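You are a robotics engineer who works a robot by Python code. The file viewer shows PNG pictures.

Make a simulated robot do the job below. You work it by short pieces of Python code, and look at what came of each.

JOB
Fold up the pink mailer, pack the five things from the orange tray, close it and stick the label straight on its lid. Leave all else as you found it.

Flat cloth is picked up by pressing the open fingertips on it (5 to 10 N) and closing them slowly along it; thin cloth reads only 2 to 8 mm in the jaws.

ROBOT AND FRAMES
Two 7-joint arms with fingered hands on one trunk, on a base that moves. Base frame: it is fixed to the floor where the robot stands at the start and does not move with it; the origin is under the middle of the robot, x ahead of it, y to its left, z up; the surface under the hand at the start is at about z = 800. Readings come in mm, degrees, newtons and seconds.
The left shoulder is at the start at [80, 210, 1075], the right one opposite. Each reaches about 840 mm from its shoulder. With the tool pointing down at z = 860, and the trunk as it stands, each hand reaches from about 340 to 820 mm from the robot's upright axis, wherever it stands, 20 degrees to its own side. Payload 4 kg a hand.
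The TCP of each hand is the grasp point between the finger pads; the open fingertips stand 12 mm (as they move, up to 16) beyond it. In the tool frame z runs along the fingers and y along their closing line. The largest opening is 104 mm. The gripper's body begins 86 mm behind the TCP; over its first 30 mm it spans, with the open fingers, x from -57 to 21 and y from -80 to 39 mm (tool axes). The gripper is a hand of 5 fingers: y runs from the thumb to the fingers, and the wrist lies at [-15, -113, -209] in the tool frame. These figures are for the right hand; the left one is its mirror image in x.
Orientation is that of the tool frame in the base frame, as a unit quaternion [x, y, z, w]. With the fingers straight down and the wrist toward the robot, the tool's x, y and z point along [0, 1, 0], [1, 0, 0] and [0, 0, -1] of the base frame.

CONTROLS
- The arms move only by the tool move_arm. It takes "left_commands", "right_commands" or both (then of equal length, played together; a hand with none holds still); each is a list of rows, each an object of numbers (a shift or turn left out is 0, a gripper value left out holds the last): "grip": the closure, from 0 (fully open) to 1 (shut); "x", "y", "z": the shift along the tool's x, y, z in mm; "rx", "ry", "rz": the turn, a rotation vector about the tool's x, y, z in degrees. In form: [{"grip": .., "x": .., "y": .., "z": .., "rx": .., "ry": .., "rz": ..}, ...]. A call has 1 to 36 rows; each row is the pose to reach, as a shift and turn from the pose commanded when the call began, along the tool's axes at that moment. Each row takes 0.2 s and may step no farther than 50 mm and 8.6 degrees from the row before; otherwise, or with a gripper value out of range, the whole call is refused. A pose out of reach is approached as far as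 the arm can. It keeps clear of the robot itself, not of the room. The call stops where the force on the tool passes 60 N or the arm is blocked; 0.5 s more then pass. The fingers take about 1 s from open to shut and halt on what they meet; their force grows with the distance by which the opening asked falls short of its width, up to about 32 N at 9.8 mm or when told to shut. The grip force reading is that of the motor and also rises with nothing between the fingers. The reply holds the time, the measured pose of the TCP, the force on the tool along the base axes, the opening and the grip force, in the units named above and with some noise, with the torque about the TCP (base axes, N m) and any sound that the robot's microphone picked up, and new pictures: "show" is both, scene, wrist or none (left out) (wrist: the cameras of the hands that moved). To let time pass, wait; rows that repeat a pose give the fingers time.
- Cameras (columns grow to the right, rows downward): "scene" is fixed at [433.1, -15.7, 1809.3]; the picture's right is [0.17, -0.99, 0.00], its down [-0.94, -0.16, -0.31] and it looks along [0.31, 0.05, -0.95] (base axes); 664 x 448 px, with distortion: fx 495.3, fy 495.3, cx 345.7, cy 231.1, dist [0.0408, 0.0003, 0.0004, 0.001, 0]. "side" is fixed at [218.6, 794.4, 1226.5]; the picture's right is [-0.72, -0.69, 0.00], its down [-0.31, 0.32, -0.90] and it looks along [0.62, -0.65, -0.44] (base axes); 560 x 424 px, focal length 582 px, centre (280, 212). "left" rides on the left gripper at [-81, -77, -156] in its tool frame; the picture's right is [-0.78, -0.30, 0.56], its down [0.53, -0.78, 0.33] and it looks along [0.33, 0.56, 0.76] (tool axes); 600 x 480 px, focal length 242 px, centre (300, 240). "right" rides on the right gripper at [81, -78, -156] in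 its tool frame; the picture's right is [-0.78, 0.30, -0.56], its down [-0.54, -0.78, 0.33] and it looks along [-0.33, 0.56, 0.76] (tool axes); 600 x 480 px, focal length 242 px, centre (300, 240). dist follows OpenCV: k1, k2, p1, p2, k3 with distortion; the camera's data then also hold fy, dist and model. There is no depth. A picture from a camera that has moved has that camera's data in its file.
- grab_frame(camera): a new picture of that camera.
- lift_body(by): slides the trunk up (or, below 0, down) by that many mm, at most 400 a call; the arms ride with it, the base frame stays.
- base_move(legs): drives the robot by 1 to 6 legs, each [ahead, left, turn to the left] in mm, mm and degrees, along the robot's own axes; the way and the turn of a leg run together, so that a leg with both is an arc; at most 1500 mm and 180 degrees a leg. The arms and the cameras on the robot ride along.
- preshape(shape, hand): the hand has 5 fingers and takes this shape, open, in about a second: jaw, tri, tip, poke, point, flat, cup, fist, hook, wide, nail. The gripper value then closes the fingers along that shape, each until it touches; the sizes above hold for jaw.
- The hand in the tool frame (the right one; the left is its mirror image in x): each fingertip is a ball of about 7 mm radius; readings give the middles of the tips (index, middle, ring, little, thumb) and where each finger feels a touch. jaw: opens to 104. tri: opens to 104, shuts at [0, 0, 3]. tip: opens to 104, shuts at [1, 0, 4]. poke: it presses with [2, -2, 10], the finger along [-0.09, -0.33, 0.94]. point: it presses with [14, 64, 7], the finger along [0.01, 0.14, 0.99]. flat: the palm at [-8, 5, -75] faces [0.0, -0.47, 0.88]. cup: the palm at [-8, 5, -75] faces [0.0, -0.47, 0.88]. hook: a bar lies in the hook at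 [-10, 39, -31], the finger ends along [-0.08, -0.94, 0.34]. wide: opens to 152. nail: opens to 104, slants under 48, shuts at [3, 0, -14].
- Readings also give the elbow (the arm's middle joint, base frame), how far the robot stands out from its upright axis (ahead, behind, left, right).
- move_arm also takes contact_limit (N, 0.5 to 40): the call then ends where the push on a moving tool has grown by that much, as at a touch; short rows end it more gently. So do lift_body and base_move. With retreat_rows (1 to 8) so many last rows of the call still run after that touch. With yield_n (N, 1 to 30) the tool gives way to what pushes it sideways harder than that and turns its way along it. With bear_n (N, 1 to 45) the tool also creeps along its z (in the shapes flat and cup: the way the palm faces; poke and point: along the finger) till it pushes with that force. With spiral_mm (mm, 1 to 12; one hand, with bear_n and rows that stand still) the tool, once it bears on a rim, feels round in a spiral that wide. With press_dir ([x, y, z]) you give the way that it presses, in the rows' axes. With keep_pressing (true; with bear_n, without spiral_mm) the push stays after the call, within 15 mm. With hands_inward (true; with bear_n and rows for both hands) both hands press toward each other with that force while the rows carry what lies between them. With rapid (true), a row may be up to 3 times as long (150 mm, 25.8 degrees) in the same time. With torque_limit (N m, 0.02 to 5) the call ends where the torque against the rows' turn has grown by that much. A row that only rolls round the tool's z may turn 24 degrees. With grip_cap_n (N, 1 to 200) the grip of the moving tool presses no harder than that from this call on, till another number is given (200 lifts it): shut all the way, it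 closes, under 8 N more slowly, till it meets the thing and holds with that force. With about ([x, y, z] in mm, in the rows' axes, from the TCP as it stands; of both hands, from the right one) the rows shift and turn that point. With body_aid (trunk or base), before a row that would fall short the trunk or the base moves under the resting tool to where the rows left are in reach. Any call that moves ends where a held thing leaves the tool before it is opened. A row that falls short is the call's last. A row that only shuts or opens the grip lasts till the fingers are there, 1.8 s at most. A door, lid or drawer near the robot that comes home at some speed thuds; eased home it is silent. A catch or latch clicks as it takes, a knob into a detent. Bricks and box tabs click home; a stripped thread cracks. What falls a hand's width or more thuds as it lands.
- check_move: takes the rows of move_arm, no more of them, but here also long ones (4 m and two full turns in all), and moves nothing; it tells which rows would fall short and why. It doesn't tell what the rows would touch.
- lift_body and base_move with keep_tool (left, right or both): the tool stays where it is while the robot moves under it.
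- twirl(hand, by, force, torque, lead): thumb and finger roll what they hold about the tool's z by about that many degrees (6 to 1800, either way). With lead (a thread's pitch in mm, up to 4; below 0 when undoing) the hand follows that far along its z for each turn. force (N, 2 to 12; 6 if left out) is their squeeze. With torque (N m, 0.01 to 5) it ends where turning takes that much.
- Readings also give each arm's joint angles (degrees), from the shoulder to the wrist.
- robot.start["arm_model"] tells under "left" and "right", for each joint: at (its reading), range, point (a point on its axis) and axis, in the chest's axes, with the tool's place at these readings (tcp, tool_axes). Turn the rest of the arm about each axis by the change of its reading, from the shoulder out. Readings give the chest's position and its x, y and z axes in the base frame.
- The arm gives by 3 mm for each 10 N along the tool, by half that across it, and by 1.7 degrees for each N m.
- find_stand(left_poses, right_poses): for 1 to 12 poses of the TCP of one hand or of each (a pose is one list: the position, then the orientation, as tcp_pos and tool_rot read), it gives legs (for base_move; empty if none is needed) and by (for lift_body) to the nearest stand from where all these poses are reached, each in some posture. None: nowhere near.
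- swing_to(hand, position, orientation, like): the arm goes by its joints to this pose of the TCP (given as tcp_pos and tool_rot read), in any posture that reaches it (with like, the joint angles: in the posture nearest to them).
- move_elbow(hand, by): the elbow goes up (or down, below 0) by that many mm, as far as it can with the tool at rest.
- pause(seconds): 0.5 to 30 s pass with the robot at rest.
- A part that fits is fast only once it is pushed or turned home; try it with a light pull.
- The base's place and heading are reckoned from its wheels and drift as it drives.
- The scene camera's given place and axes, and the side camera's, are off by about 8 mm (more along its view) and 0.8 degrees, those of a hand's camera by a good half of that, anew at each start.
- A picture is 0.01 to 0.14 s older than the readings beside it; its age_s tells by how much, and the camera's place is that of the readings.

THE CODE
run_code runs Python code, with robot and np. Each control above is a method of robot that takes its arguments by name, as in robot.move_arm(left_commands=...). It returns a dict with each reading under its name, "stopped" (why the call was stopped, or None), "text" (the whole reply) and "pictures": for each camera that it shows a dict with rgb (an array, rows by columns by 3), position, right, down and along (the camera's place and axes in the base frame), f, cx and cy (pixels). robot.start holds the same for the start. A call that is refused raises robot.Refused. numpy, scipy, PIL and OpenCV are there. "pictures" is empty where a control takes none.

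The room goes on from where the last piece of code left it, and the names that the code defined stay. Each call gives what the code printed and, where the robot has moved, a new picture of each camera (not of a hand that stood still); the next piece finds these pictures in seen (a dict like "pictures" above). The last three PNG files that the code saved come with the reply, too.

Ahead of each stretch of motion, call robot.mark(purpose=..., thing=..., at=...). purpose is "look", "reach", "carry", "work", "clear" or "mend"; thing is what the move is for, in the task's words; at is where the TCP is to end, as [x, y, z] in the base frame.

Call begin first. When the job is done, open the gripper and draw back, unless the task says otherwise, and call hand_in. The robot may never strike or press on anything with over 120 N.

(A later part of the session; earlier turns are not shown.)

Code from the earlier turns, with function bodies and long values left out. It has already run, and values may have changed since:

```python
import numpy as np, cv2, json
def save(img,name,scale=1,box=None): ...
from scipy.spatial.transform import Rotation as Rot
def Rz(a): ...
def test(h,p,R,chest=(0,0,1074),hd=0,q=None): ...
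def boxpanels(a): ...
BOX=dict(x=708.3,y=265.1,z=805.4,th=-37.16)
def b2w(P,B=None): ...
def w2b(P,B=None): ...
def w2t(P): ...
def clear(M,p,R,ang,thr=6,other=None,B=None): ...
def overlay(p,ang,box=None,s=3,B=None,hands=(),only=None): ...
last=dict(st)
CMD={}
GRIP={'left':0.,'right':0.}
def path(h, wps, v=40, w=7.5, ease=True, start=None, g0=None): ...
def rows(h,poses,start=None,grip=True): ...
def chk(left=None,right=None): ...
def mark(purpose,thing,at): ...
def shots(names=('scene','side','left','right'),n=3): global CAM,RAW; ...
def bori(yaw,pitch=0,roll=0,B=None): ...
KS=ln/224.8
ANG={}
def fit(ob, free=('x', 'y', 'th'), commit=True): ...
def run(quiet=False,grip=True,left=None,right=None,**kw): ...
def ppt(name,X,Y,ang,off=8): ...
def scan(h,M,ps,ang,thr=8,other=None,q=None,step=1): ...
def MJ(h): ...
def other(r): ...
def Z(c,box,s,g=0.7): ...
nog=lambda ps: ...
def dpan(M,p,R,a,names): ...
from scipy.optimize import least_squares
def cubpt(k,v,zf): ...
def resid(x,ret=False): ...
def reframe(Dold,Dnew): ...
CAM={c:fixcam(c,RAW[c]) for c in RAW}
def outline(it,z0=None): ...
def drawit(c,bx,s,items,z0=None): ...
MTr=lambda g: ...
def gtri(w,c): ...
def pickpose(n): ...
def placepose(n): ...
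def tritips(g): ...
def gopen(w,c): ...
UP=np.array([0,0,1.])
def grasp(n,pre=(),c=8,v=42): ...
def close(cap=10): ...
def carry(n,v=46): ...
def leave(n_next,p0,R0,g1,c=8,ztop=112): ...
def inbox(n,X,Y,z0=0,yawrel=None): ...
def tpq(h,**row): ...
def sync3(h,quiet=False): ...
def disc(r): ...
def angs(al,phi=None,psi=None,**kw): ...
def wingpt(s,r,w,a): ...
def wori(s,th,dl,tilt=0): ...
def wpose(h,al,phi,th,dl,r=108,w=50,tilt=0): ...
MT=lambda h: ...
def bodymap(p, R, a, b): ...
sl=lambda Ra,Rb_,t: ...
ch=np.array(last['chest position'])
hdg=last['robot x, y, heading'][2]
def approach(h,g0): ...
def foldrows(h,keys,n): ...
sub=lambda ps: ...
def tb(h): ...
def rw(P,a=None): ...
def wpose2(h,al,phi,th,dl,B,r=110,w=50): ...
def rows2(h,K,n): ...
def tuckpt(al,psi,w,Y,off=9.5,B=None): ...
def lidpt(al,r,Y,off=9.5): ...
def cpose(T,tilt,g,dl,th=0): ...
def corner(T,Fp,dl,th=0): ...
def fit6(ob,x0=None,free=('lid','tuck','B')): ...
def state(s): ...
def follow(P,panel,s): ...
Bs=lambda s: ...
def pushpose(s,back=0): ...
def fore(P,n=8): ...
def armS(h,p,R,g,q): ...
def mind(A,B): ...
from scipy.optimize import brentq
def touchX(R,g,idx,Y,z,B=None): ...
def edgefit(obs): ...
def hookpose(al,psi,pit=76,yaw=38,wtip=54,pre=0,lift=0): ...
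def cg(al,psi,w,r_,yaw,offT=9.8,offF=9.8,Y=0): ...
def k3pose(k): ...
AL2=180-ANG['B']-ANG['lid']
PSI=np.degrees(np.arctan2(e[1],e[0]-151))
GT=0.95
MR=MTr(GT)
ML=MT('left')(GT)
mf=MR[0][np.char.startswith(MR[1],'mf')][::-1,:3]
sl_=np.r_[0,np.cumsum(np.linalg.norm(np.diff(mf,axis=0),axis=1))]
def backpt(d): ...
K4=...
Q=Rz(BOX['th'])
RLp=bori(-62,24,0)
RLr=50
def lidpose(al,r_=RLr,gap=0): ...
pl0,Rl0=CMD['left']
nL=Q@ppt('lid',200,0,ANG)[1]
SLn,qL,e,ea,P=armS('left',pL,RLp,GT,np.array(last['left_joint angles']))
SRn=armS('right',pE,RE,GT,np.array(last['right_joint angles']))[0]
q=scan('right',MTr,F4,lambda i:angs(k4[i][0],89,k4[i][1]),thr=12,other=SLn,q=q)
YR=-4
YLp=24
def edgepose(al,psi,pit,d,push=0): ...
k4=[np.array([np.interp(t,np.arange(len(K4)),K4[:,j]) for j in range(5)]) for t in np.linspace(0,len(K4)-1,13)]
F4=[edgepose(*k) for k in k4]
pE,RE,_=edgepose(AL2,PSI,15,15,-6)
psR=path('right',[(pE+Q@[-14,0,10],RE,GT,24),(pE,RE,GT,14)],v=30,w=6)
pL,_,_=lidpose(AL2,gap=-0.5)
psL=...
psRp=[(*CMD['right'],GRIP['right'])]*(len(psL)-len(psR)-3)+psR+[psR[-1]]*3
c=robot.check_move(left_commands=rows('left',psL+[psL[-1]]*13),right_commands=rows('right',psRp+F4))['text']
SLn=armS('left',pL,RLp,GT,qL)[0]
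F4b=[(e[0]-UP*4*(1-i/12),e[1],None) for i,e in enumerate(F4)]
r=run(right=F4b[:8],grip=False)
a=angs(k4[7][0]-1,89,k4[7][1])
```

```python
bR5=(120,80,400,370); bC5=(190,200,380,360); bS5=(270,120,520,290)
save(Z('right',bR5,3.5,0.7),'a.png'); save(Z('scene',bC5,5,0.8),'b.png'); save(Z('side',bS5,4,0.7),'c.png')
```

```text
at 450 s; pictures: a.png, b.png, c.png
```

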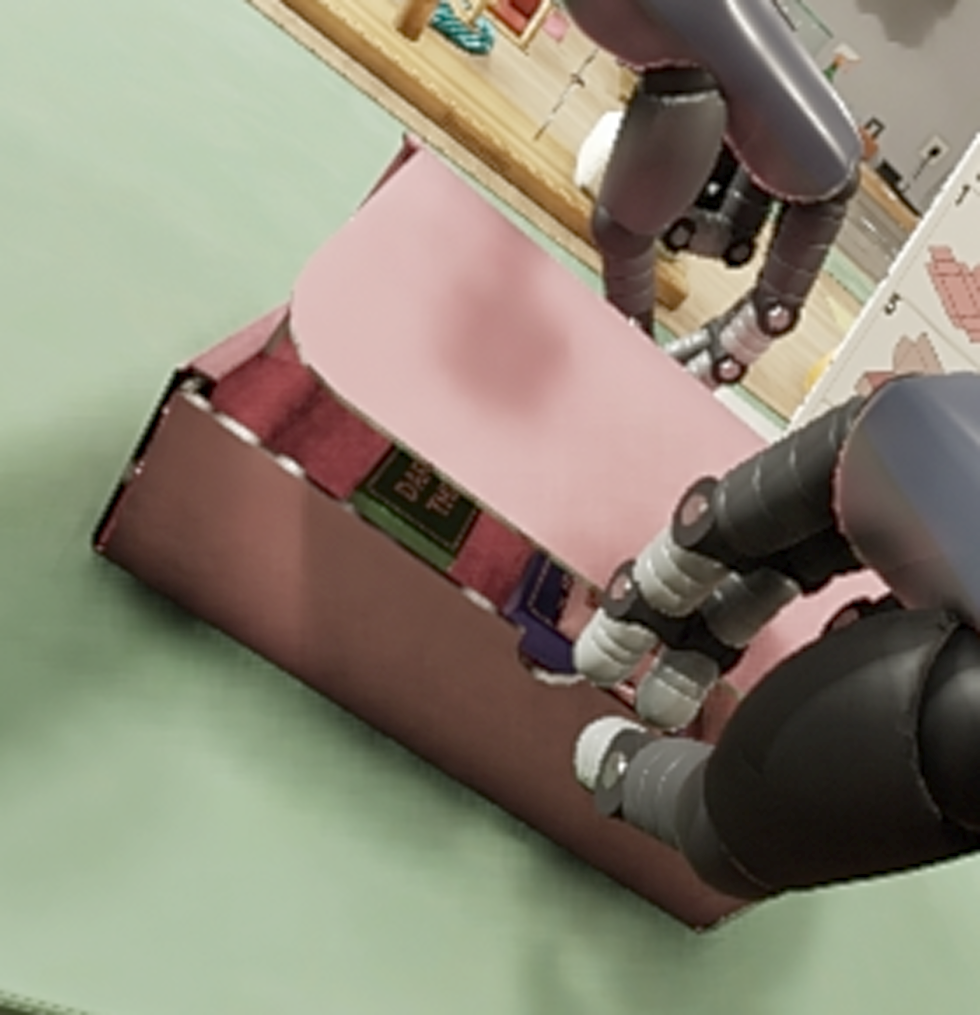

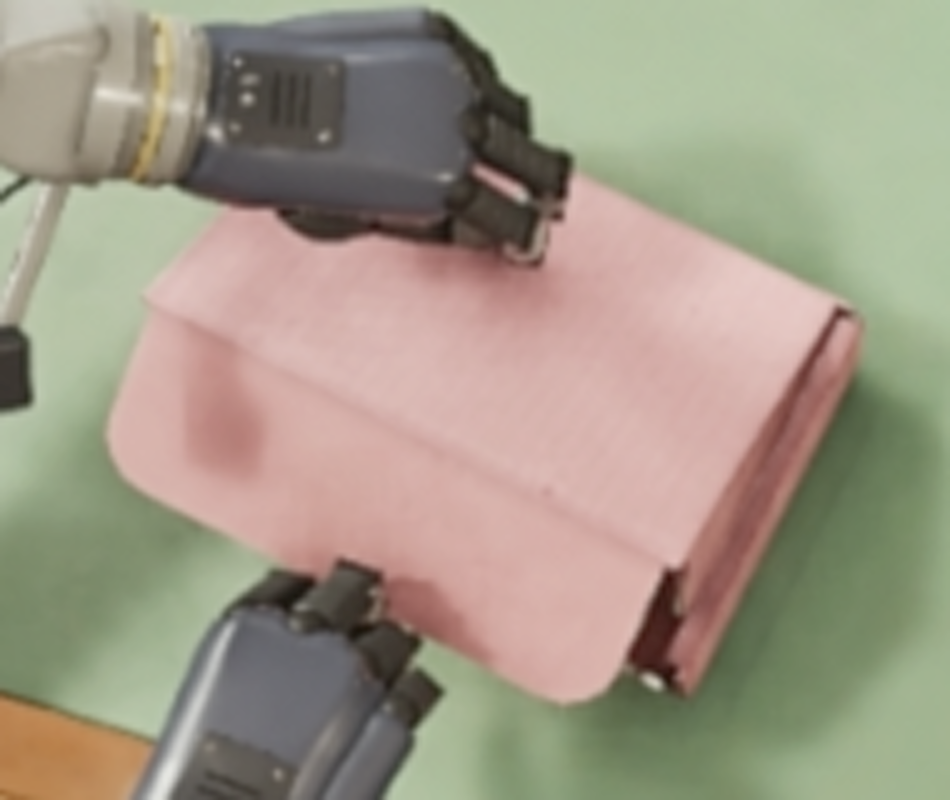

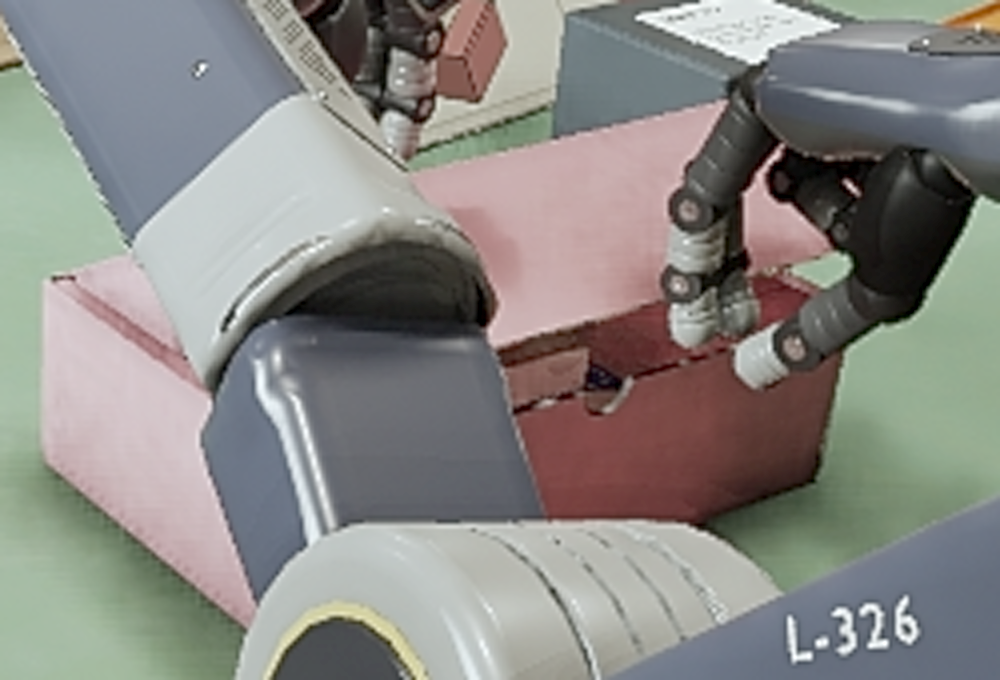

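```python
ANG.update(lid=180-ANG['B']-30); BOX.update(x=644,y=142)
ob=[('side',bS5,4,{'cBL':(42,460),'sBL':(44,280),'FR':(816,480)}),
    ('right',bR5,3.5,{'lidL':(408,136),'fL':(188,393),'FL':(99,546),'FR':(700,930)}),
    ('scene',bC5,5,{'lidL':(142,296),'lidR':(684,568),'hR':(832,307),'fR':(657,686),'sFR':(692,695)})]
fit(ob,('x','y','th','B','lid','F'),commit=True); AL2=180-ANG['B']-ANG['lid']; print('alpha',AL2)
E=edgefit([('right',bR5,3.5,(380,432)),('right',bR5,3.5,(580,577)),('scene',bC5,5,(170,505)),('scene',bC5,5,(500,675)),('side',bS5,4,(510,347)),('side',bS5,4,(655,303))])
e=rw(np.array([[E[0],0,E[1]]]))[0]; PSI=np.degrees(np.arctan2(e[1],e[0]-151)); print('len',np.hypot(e[0]-151,e[1]),'psi',PSI); ANG['tuck']=PSI
TLf=tb('left'); print(np.round(rw(TLf[[0,1,4]]),1).tolist()); tb('right'); print(w2b(ch),[np.round(w2t(b2w(np.r_[c,0]))[0],1) for c in((-78,121),(-78,-121))])
def lcorner(al,r_,Yf,zf,th,dl,gap=0):
    a=angs(al,89,90); Fp=np.array([78.5+zf*np.cos(np.radians(a['B']))+2.7+7.5,Yf,zf]); T=ppt('lid',148+r_/KS,0,a,2.7+8+gap)[0]
    Q=Rz(BOX['th'])
    def mk(x):
        Rb=Q.T@wori(1,th,dl,0); y=Rb[:,1]; ax=np.cross(UP,y); R=Q@Rot.from_rotvec(ax*np.radians(x[0])).as_matrix()@Rb
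        tp=tritips(x[1])*[-1,1,1]; return b2w(Fp)-R@tp[:2].mean(0),R,x[1],tp
    def res(x):
        p,R,g,tp=mk(x); return (w2b(p+R@tp[4])-T)[[0,2]]
    s=least_squares(res,[40,0.3],x_scale=[30,0.5]); p,R,g,tp=mk(s.x); return (p,R,g),s.x,w2b(p+tp[[0,1,4]]@R.T)
qL=np.array(last['left_joint angles'])
for th,dl,Yf in [(0,20,90),(15,25,95),(25,35,95),(15,45,92),(30,50,95)]:
    for al in (33,18):
        (p,R,g),x,tp=lcorner(al,62,Yf,55,th,dl); q,e,ea,P=test('left',p,R,ch,hdg,np.array([25,60,-30,50,90,-65,40.]))
        print(th,dl,al,np.round(x,2),np.round(tp).astype(int).tolist(),np.round(q).astype(int).tolist(),e,ea,clear(MT('left')(g),p,R,angs(al,89,90),7))
```

```text
{'x': 644.0, 'y': 138.7, 'th': -15.3, 'B': 89.4, 'lid': 60.8, 'F': 84.4} res {'ri:fL': (-1.0, -1.5), 'ri:FL': (0.4, 2.1), 'sc:fR': (1.6, 0.3), 'sc:sFR': (-2.2, -3.6)}
alpha 29.772817901128874
[-110.8  114.5] [-0.6  0.   0.1 -0.1  0.1  0.9]
len 67.41718180851275 psi 59.48271863647893
left tips [[30.3, 2.5, 118.5], [46.7, 9.0, 118.4], [32.1, 21.6, 111.3]] F box [0.7 1.3 2.4] touch [None, None, None, None, [-1.6, -13.2, 12.5]]
[[64.8, -15.4, 2.5], [50.5, -23.4, 9.0], [59.6, -10.1, 21.6]]
right tips [[-122.8, 6.7, 110.3], [-123.5, -11.7, 109.5], [-142.0, -3.4, 103.4]] F box [-3.  -1.5  1.1] touch [None, [-9.1, 22.1, 2.6], None, None, None]
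[-638.    18.9  322.2] [np.float64(116.8), np.float64(74.2)]
0 20 33 [46.4  0.3] [[95, 88, 61], [83, 92, 49], [33, 91, 116]] [10, 76, -32, 7, 83, -76, 34] 0.0 0.0 B-mf3:-4 lid-th3:2 eBL-rf1:5 SL-rf1:2 PL-rf2:5
0 20 18 [35.   0.4] [[94, 87, 62], [84, 93, 48], [23, 91, 102]] [16, 65, -34, 28, 84, -70, 34] 0.0 0.0 B-mf3:-3 lid-th3:2 eBL-rf1:5 SL-rf1:2 PL-rf2:6
15 25 33 [45.5  0.3] [[96, 93, 61], [83, 97, 49], [33, 81, 116]] [19, 64, -41, 38, 77, -68, 60] 0.0 0.0 B-mf3:-4 lid-th3:2 eBL-mf2:4 SL-rf2:1 PL-rf2:2 IL-mf3:7
15 25 18 [34.1  0.3] [[95, 93, 62], [84, 97, 48], [23, 78, 102]] [23, 57, -42, 50, 72, -60, 58] 0.0 0.0 B-mf3:-3 lid-th3:2 eBL-rf2:3 SL-rf2:-0 PL-rf2:0
25 35 33 [43.6  0.3] [[96, 93, 61], [83, 97, 49], [33, 69, 116]] [19, 65, -47, 44, 71, -67, 71] 0.0 0.0 B-mf3:-5 lid-th3:2 eBL-rf2:2 wL-rf2:5 SL-rf2:-3 PL-rf2:-2 IL-rf2:5
25 35 18 [32.3  0.3] [[95, 93, 61], [84, 97, 49], [23, 65, 102]] [23, 59, -49, 56, 62, -61, 73] 0.0 0.0 B-mf3:-4 lid-th3:2 eBL-rf2:-1 wL-rf2:3 SL-rf2:-6 PL-rf2:-5 IL-rf2:1
15 45 33 [45.2  0.3] [[95, 88, 60], [83, 96, 50], [33, 77, 116]] [5, 82, -42, 5, 75, -77, 41] 0.0 0.0 B-mf3:-4 lid-th3:2 eBL-rf1:5 SL-rf1:1 PL-rf1:2
15 45 18 [33.9  0.3] [[94, 87, 61], [84, 97, 49], [23, 75, 102]] [15, 71, -48, 36, 72, -70, 50] 0.0 0.0 B-mf3:-3 lid-th3:2 eBL-rf1:4 SL-rf2:-0 PL-rf2:1
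30 50 33 [42.1  0.3] [[96, 92, 60], [82, 98, 50], [33, 63, 116]] [14, 74, -51, 34, 70, -74, 68] 0.0 0.0 B-mf3:-5 lid-th3:2 eBL-mf2:4 wL-rf2:2 SL-rf1:-1 PL-rf1:-1 IL-rf1:6
30 50 18 [31.   0.3] [[95, 91, 60], [83, 99, 50], [23, 57, 102]] [18, 68, -54, 50, 60, -68, 74] 0.0 0.0 B-mf3:-4 lid-rf2:0 eBL-rf1:1 wL-rf2:0 SL-rf1:-4 PL-rf1:-4 IL-rf2:3
at 450 s; pictures: none, as the robot has not moved
```

```python
sync3('left'); sync3('right'); Q=Rz(BOX['th'])
pl0,Rl0=CMD['left']; pr0,Rr0=CMD['right']; RLp=Rl0; YLp=12
nL=Q@ppt('lid',200,0,ANG)[1]
pL,_,_=lidpose(AL2+2,r_=30,gap=2); print(w2b(pL),w2b(pl0))
psL=[(pl0,Rl0,None),(pl0+nL*5,Rl0,None),(pl0*0.55+pL*0.45+nL*9,Rl0,None),(pL+nL*4,Rl0,None),(pL,Rl0,None)]
psR=[(pr0+Q@np.array([-d,0,d*0.25]),Rr0,None) for d in (4,8,8,8,8)]
chk(left=psL,right=psR)
mark('mend','mailer',pL)
r=run(left=psL,right=psR,grip=False)
dW=-(Q@np.array([np.sin(np.radians(15)),0,np.cos(np.radians(15))])); d=Rl0.T@dW
r=run(left=[(pL,Rl0,None)]*4,grip=False,bear_n=7,press_dir=[round(float(x),4) for x in d],keep_pressing=True); other(r)
for h in('left','right'): last[h+'_touch']=r.get(h+'_touch'); tb(h)
shots()
save(overlay(CAM['right'],ANG,bR5,3.5,only=['lid','tuck','F']),'a.png'); save(overlay(CAM['scene'],ANG,bC5,5,only=['lid','tuck','F','PR']),'b.png'); save(overlay(CAM['side'],ANG,bS5,4,only=['lid','tuck','F','SL']),'c.png')
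```

```text
left cmd-meas [ 0.3 -1.2  0.1] deg 0.32 cmd-record [ 0.2 -0.1 -0.2] 0.0
right cmd-meas [0.7 0.6 0.2] deg 0.17 cmd-record [0.2 0.2 0.5] 0.01
[ 64.2   4.6 107.1] [ 34.6  13.8 117.9]
check: every row is in reach
left fingertips at the last pose, as now bent (base frame): [[700.0, 115.0, 910.0], [718.0, 117.0, 910.0], [727.0, 159.0, 958.0], [737.0, 165.0, 963.0], [707.0, 133.0, 903.0]]
right fingertips at the last pose, as now bent (base frame): [[520.0, 180.0, 915.0], [515.0, 163.0, 914.0], [476.0, 154.0, 963.0], [470.0, 143.0, 969.0], [499.0, 175.0, 908.0]]
t 451.4 stopped: None
  left box [ 64.    5.2 107.2] w [707.1, 126.8, 909.7] F [0.3, 0.2, 1.4] gap 6.4 gf 0.1 elb [424.1, 440.1, 982.5]
  right box [-141.4   -2.4  112.9] w [507.0, 173.6, 915.4] F [-0.6, 0.9, 2.0] gap 7.0 gf 0.1 elb [149.0, 82.9, 841.2]
  > right_touch: [-, [-9.2, 24.4, 2.2], -, -, -]
  > left joints allow a turn about the tool's z of: [20.0, -140.0]
  > right joints allow a turn about the tool's z of: [180.0, -240.0]
t 452.7 stopped: None
  left box [ 61.5   5.8 100.6] w [704.8, 128.0, 903.1] F [1.3, 0.3, 5.5] gap 4.5 gf 0.1 elb [423.8, 439.7, 971.3]
  right box [-141.5   -2.3  112.6] w [506.9, 173.8, 915.1] F [-0.2, 0.4, 1.0] gap 6.7 gf 0.0 elb [149.0, 82.9, 841.2]
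  > left_mean force: [0.38, 0.69, 2.31]
  > left_still pressing with: 7
  > left_touch: [-, -, -, -, [-2.6, -11.4, 11.8]]
  > right_mean force: [-0.93, 0.42, 1.23]
  > right_touch: [-, [-9.0, 23.7, 1.8], -, -, -]
  > left joints allow a turn about the tool's z of: [20.0, -140.0]
[]
left tips [[57.7, -6.6, 101.3], [74.2, -0.1, 101.2], [59.9, 11.1, 94.4]] F box [1.2 0.6 5.5] touch [None, None, None, None, [-2.6, -11.4, 11.8]]
right tips [[-130.9, 7.6, 112.8], [-131.1, -9.7, 112.2], [-150.1, -2.5, 105.9]] F box [-0.3  0.3  1. ] touch [None, [-9.0, 23.7, 1.8], None, None, None]
at 453 s; pictures: scene, right, left, side, a.png, b.png, c.png
```

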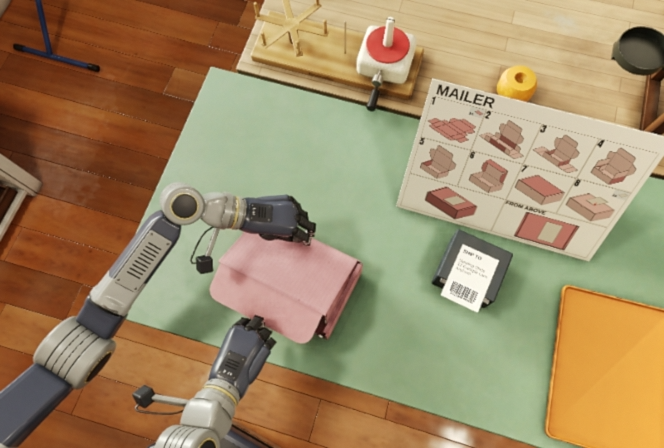

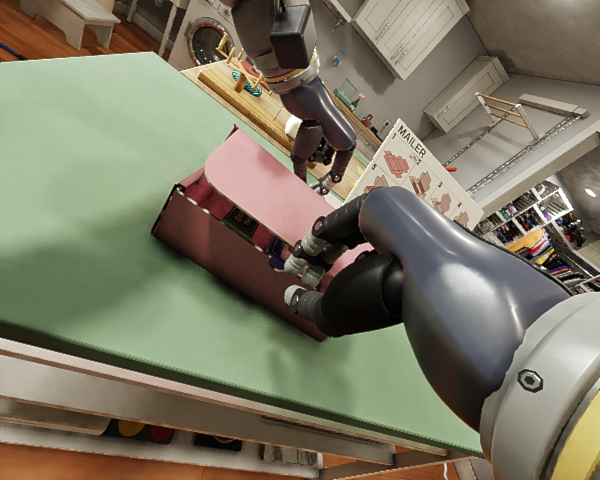

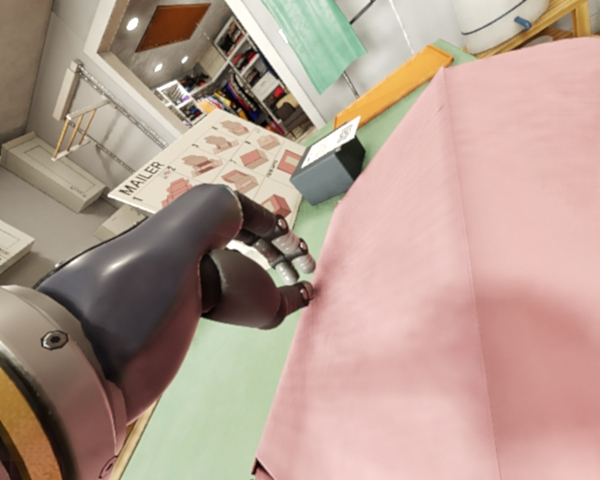

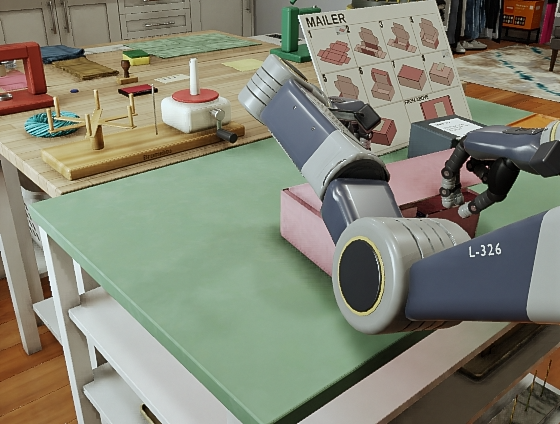

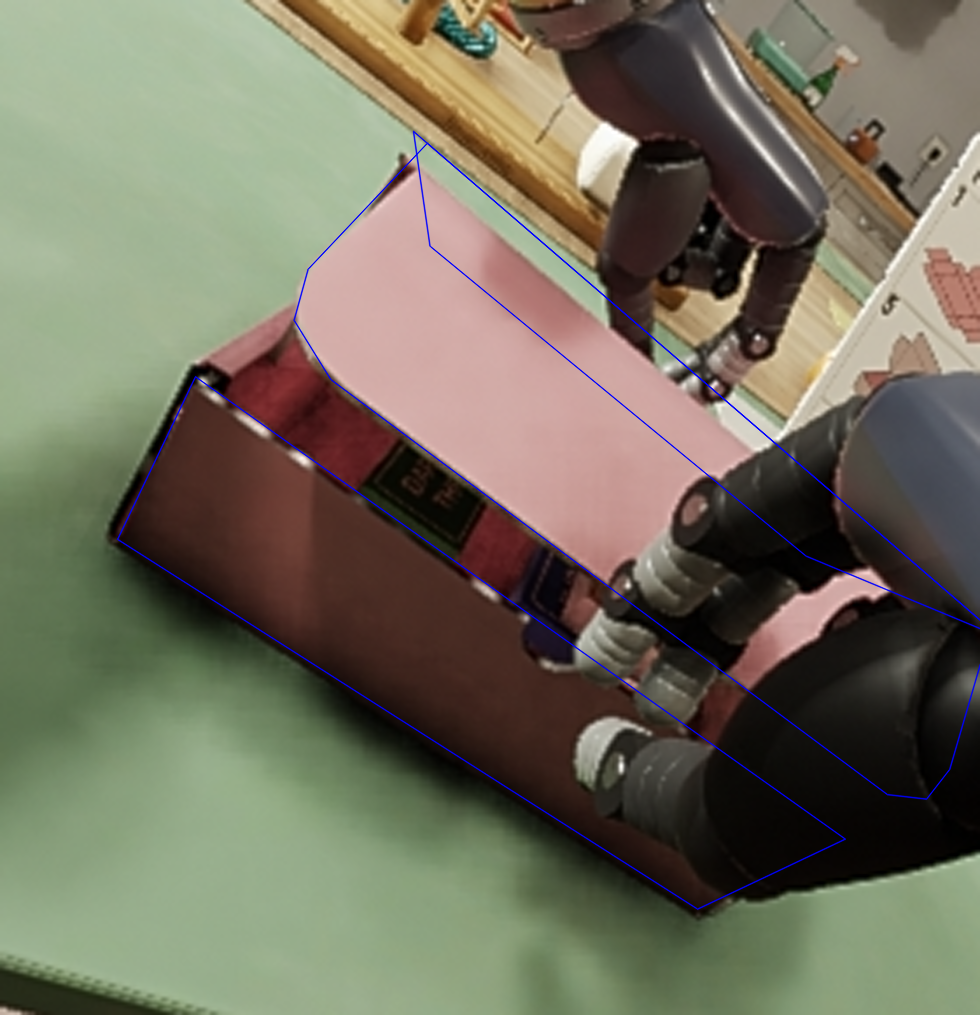

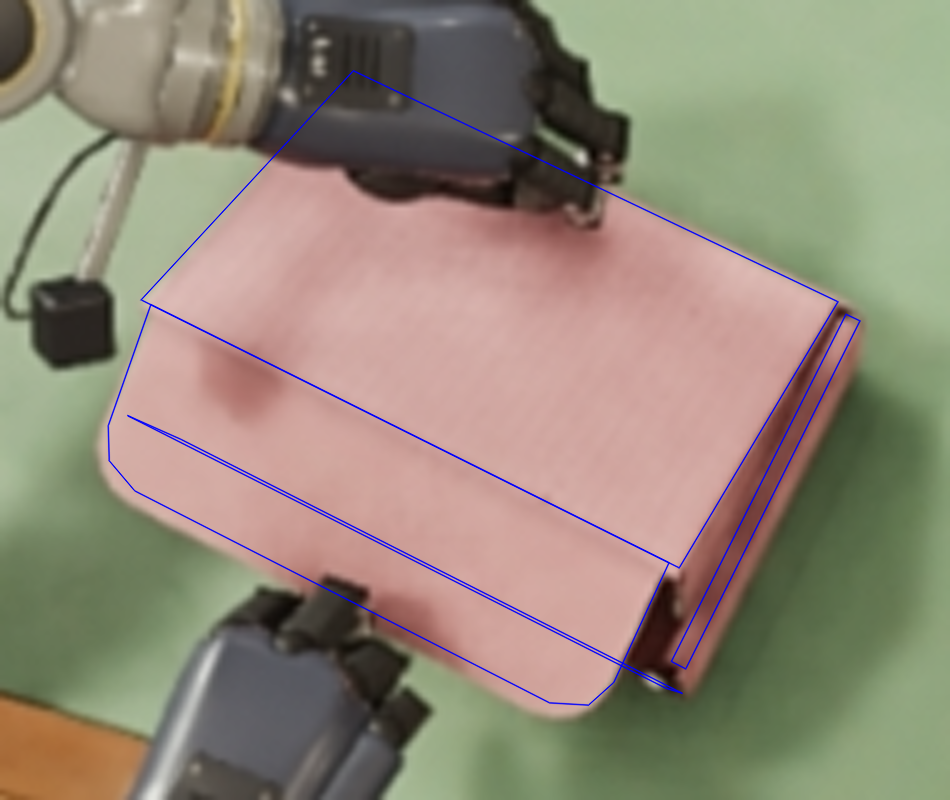

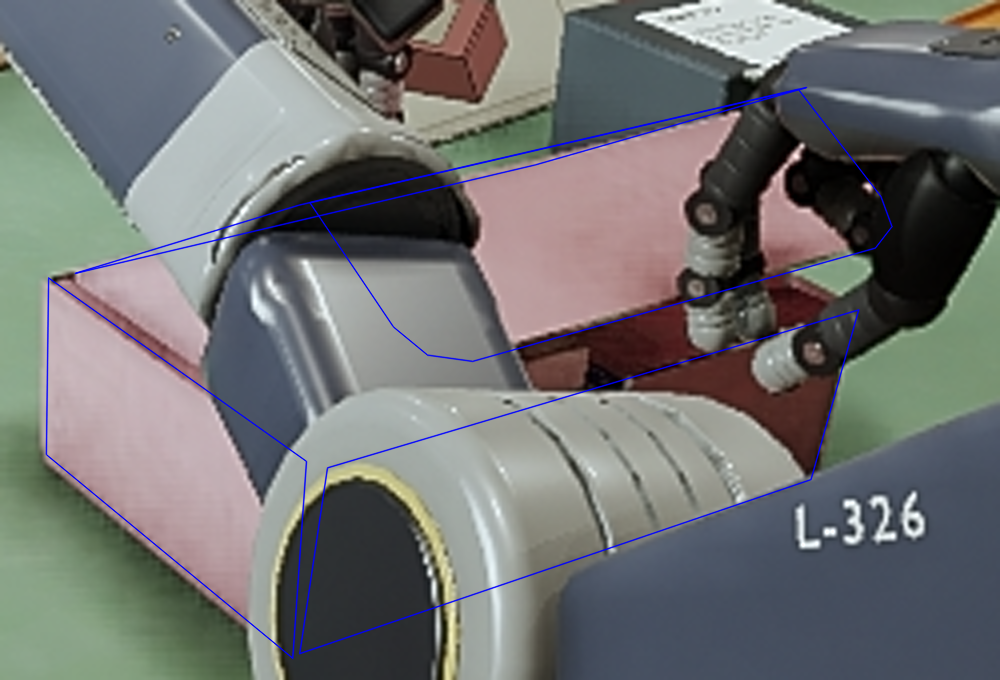

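```python
import inspect
shots()
print(ANG)
a=angs(26.5,89,50)
save(overlay(CAM['side'],a,bS5,4,only=['lid','tuck','front','base']),'a.png')
save(Z('right',(0,0,600,480),2,0.7),'b.png')
save(overlay(CAM['scene'],a,bC5,5,only=['lid','tuck','front','base']),'c.png')
print(list(boxpanels(a).keys()))
tb('right');tb('left')
```

```text
{'B': 89.40177608391524, 'lid': 60.82540601495589, 'F': 84.42525471474337, 'eFR': 90, 'eBR': 90, 'eBL': 89.56566559695331, 'SL': 90, 'eFL': 90, 'IL': 180, 'wL': 89, 'pL': 90, 'IR': 180, 'SR': 90, 'pR': 90, 'wR': 89, 'tuck': np.float64(59.48271863647893)}
['base', 'F', 'B', 'lid', 'tuck', 'eFL', 'eBL', 'wL', 'SL', 'PL', 'IL', 'eFR', 'eBR', 'wR', 'SR', 'PR', 'IR']
right tips [[-130.9, 7.6, 112.8], [-131.1, -9.7, 112.2], [-150.1, -2.5, 105.9]] F box [-0.3  0.3  1. ] touch [None, [-9.0, 23.7, 1.8], None, None, None]
left tips [[57.7, -6.6, 101.3], [74.2, -0.1, 101.2], [59.9, 11.1, 94.4]] F box [1.2 0.6 5.5] touch [None, None, None, None, [-2.6, -11.4, 11.8]]
at 453 s; pictures: a.png, b.png, c.png
```

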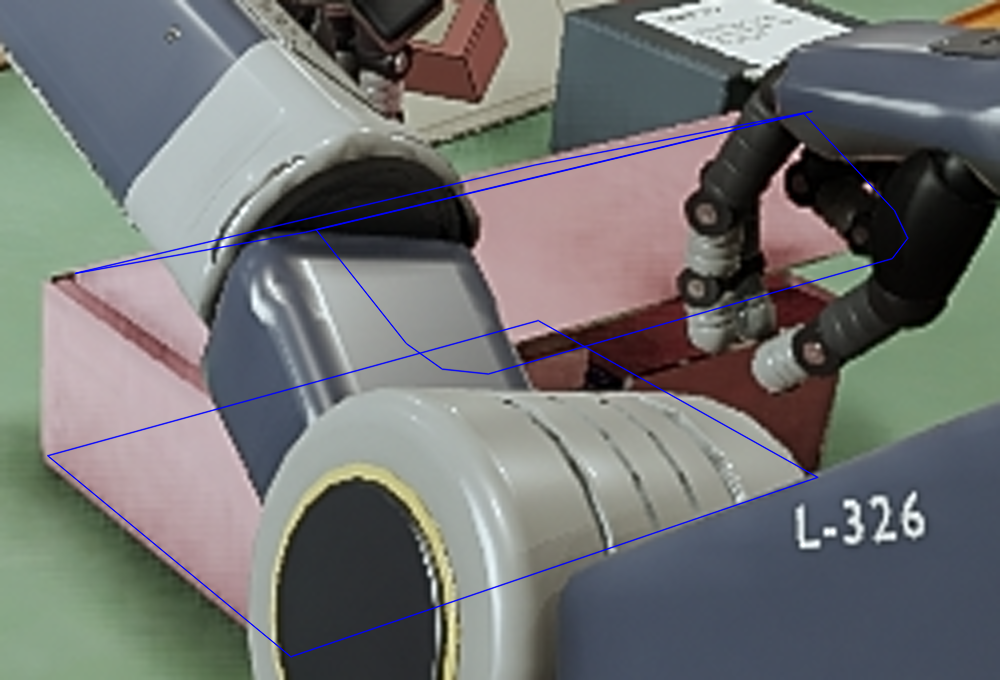

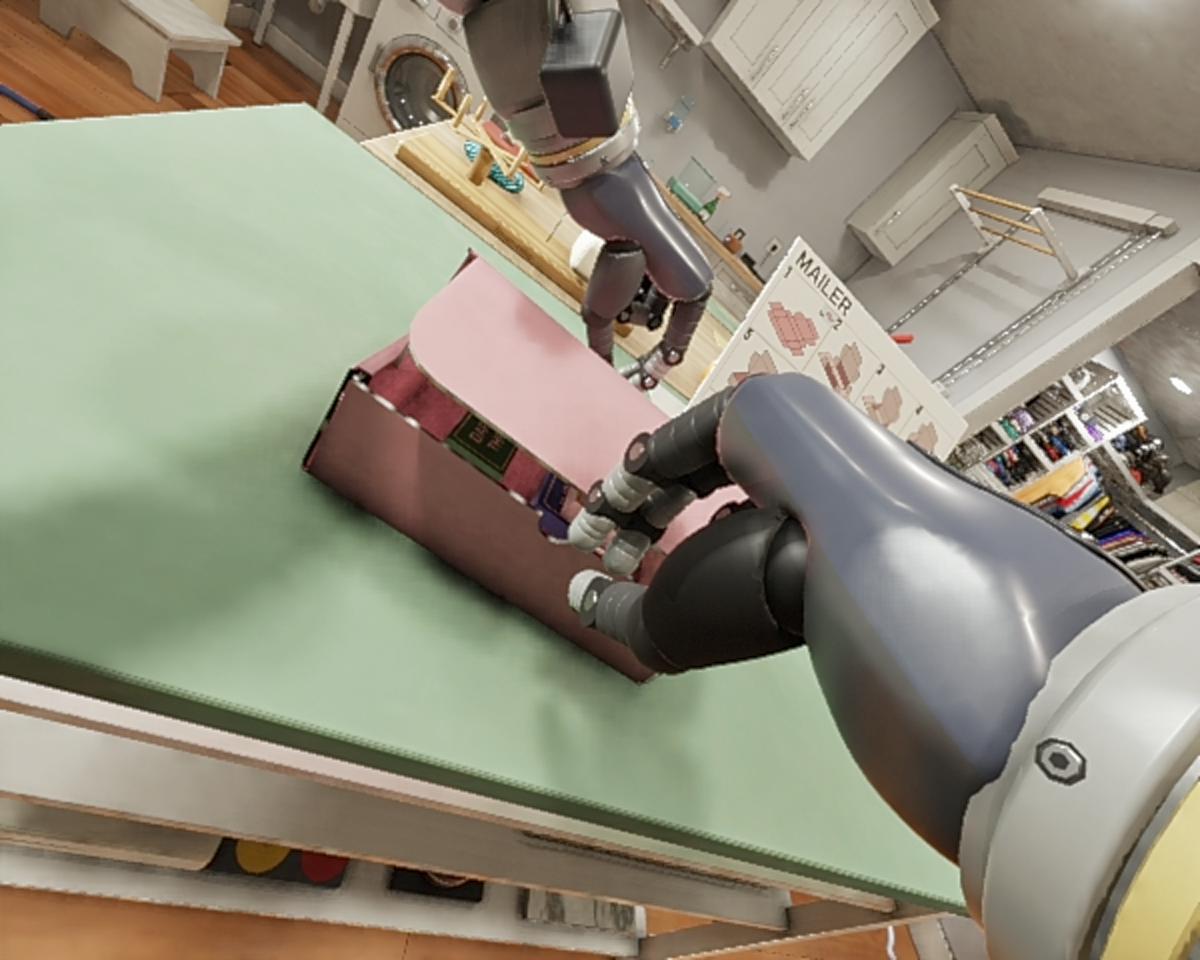

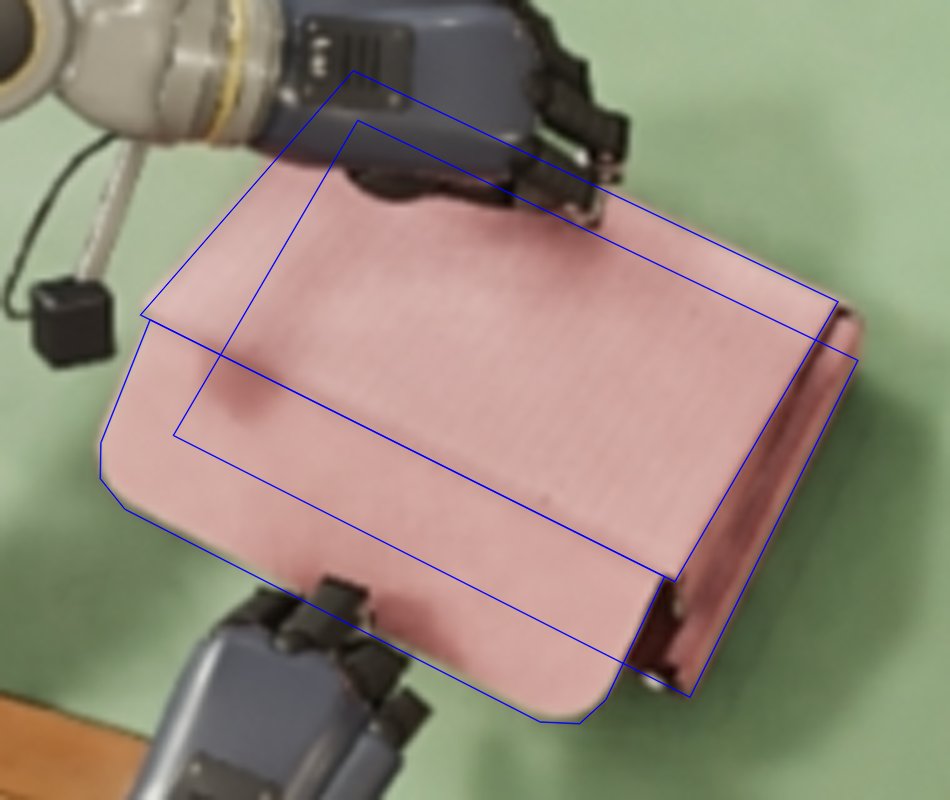

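```python
sync3('right')
p,R=CMD['right']
E=ppt('tuck',296+67/KS,YR/KS,angs(26.5,89,50),1.3)[0]; print('E',E)
Et=R.T@(b2w(E)-p); print('edge in tool',Et)
for d in (0,5,10,15,20,25,30,35,40,50): 
    b,n=backpt(d); print(d,np.round(b,1),np.round(n,2),np.round(Rz(BOX['th']).T@bori(7,23,0)@n,2),np.round(Rz(BOX['th']).T@bori(7,33,0)@n,2))
print(np.degrees(Rot.from_matrix(R@bori(7,23,0).T).as_rotvec()))
```

```text
right cmd-meas [ 0.4 -0.4 -0.3] deg 0.17 cmd-record [-0.2 -0.2 -0. ] 0.0
E [-118.3   -4.   114.8]
edge in tool [-3.3 21.8  6.3]
0 [-0.  15.   9.6] [0.  0.7 0.7] [ 0.9  0.1 -0.4] [ 1.   0.1 -0.2]
5 [-0.  18.5  6.1] [0.  0.7 0.7] [ 0.9  0.1 -0.4] [ 1.   0.1 -0.2]
10 [-0.  22.   2.5] [0.  0.7 0.7] [ 0.9  0.1 -0.4] [ 1.   0.1 -0.2]
15 [-0.  25.5 -1.1] [0.  0.7 0.7] [ 0.9  0.1 -0.4] [ 1.   0.1 -0.2]
20 [-0.  29.9 -6.3] [0.  0.8 0.5] [ 1.   0.1 -0.1] [1.  0.1 0. ]
25 [ -0.   32.4 -11.6] [0.  0.9 0.4] [ 1.   0.1 -0. ] [1.  0.1 0.1]
30 [ -0.   34.5 -16.1] [0.  0.9 0.4] [ 1.   0.1 -0. ] [1.  0.1 0.1]
35 [ -0.   36.6 -20.6] [0.  0.9 0.4] [ 1.   0.1 -0. ] [1.  0.1 0.1]
40 [ -0.   38.7 -25.1] [0.  0.9 0.4] [ 1.   0.1 -0. ] [1.  0.1 0.1]
50 [ -0.   40.9 -38.5] [ 0.   1.  -0.1] [0.9 0.1 0.4] [0.8 0.1 0.6]
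[ 0.1  0.3 -2.3]
at 453 s; pictures: scene, side
```

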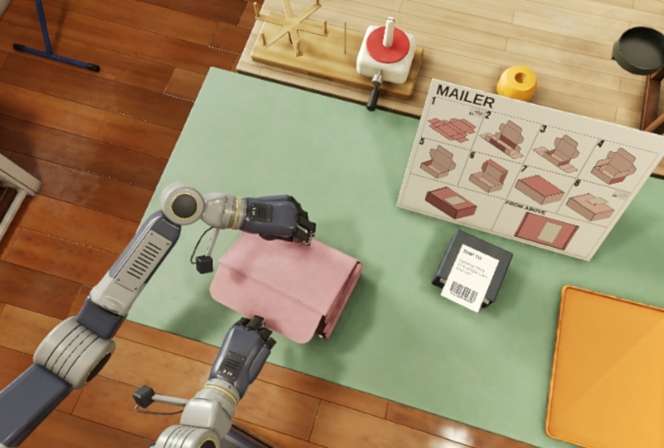

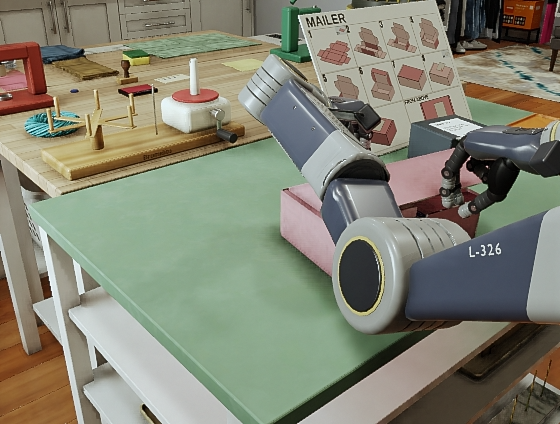

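```python
w1=edgepose(31.5,65,25,12); w2=edgepose(34.5,82,28,12)
for w in (w1,w2,edgepose(36,101,33,12)):
    print(np.round(w2b(w[0]),1), np.round(w2b(tritips(GT)@w[1].T+w[0])[[0,1,4]],1).tolist() if False else '', clear(MTr(GT),w[0],w[1],angs(34,89,80),thr=12))
ps=path('right',[w1,w2],v=7,w=4)
print(len(ps)); chk(right=ps)
mark('work','tuck flap of the mailer',w2[0])
r=run(right=nog(ps),grip=False); print(other(r)); tb('right'); tb('left')
shots()
a=angs(34.5,89,82)
save(overlay(CAM['side'],a,bS5,4,only=['lid','tuck','F','base']),'a.png')
save(overlay(CAM['right'],a,bR5,3,only=['lid','tuck','F']),'b.png')
save(overlay(CAM['scene'],a,bC5,5,only=['lid','tuck','F','base']),'c.png')
```

```text
[-128.1   -6.6  107. ]  
[-112.9   -6.6   99.9]  tuck-mf3:-3
[-92.9  -6.5  89.7]  F-th3:8 tuck-mf2:-8
6
check: every row is in reach
right fingertips at the last pose, as now bent (base frame): [[545.0, 170.0, 903.0], [542.0, 152.0, 903.0], [498.0, 142.0, 947.0], [492.0, 131.0, 953.0], [526.0, 163.0, 895.0]]
t 454.4 stopped: None
  left box [ 62.5   4.2 100.1] w [705.4, 126.2, 902.6] F [3.3, -1.6, 6.8] gap 6.5 gf 0.1 elb [423.8, 439.7, 971.3]
  right box [-115.    -8.    99.8] w [531.0, 161.3, 902.3] F [-5.5, 0.1, 0.3] gap 5.5 gf 0.0 elb [128.8, 79.0, 836.0]
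  > left_still pressing with: 7
  > left_touch: [-, -, -, -, [-1.9, -11.8, 12.4]]
  > right_touch: [-, [-9.8, 13.9, 7.1], -, -, -]
  > right joints allow a turn about the tool's z of: [190.0, -240.0]
[]
None
right tips [[-104.8, 2.2, 101.0], [-104.7, -15.8, 101.0], [-122.9, -8.4, 92.4]] F box [-5.3 -1.4  0.3] touch [None, [-9.8, 13.9, 7.1], None, None, None]
left tips [[58.8, -8.2, 100.8], [75.2, -1.7, 100.7], [60.2, 11.3, 94.8]] F box [ 3.6 -0.7  6.8] touch [None, None, None, None, [-1.9, -11.8, 12.4]]
at 455 s; pictures: scene, right, side, a.png, b.png, c.png
```

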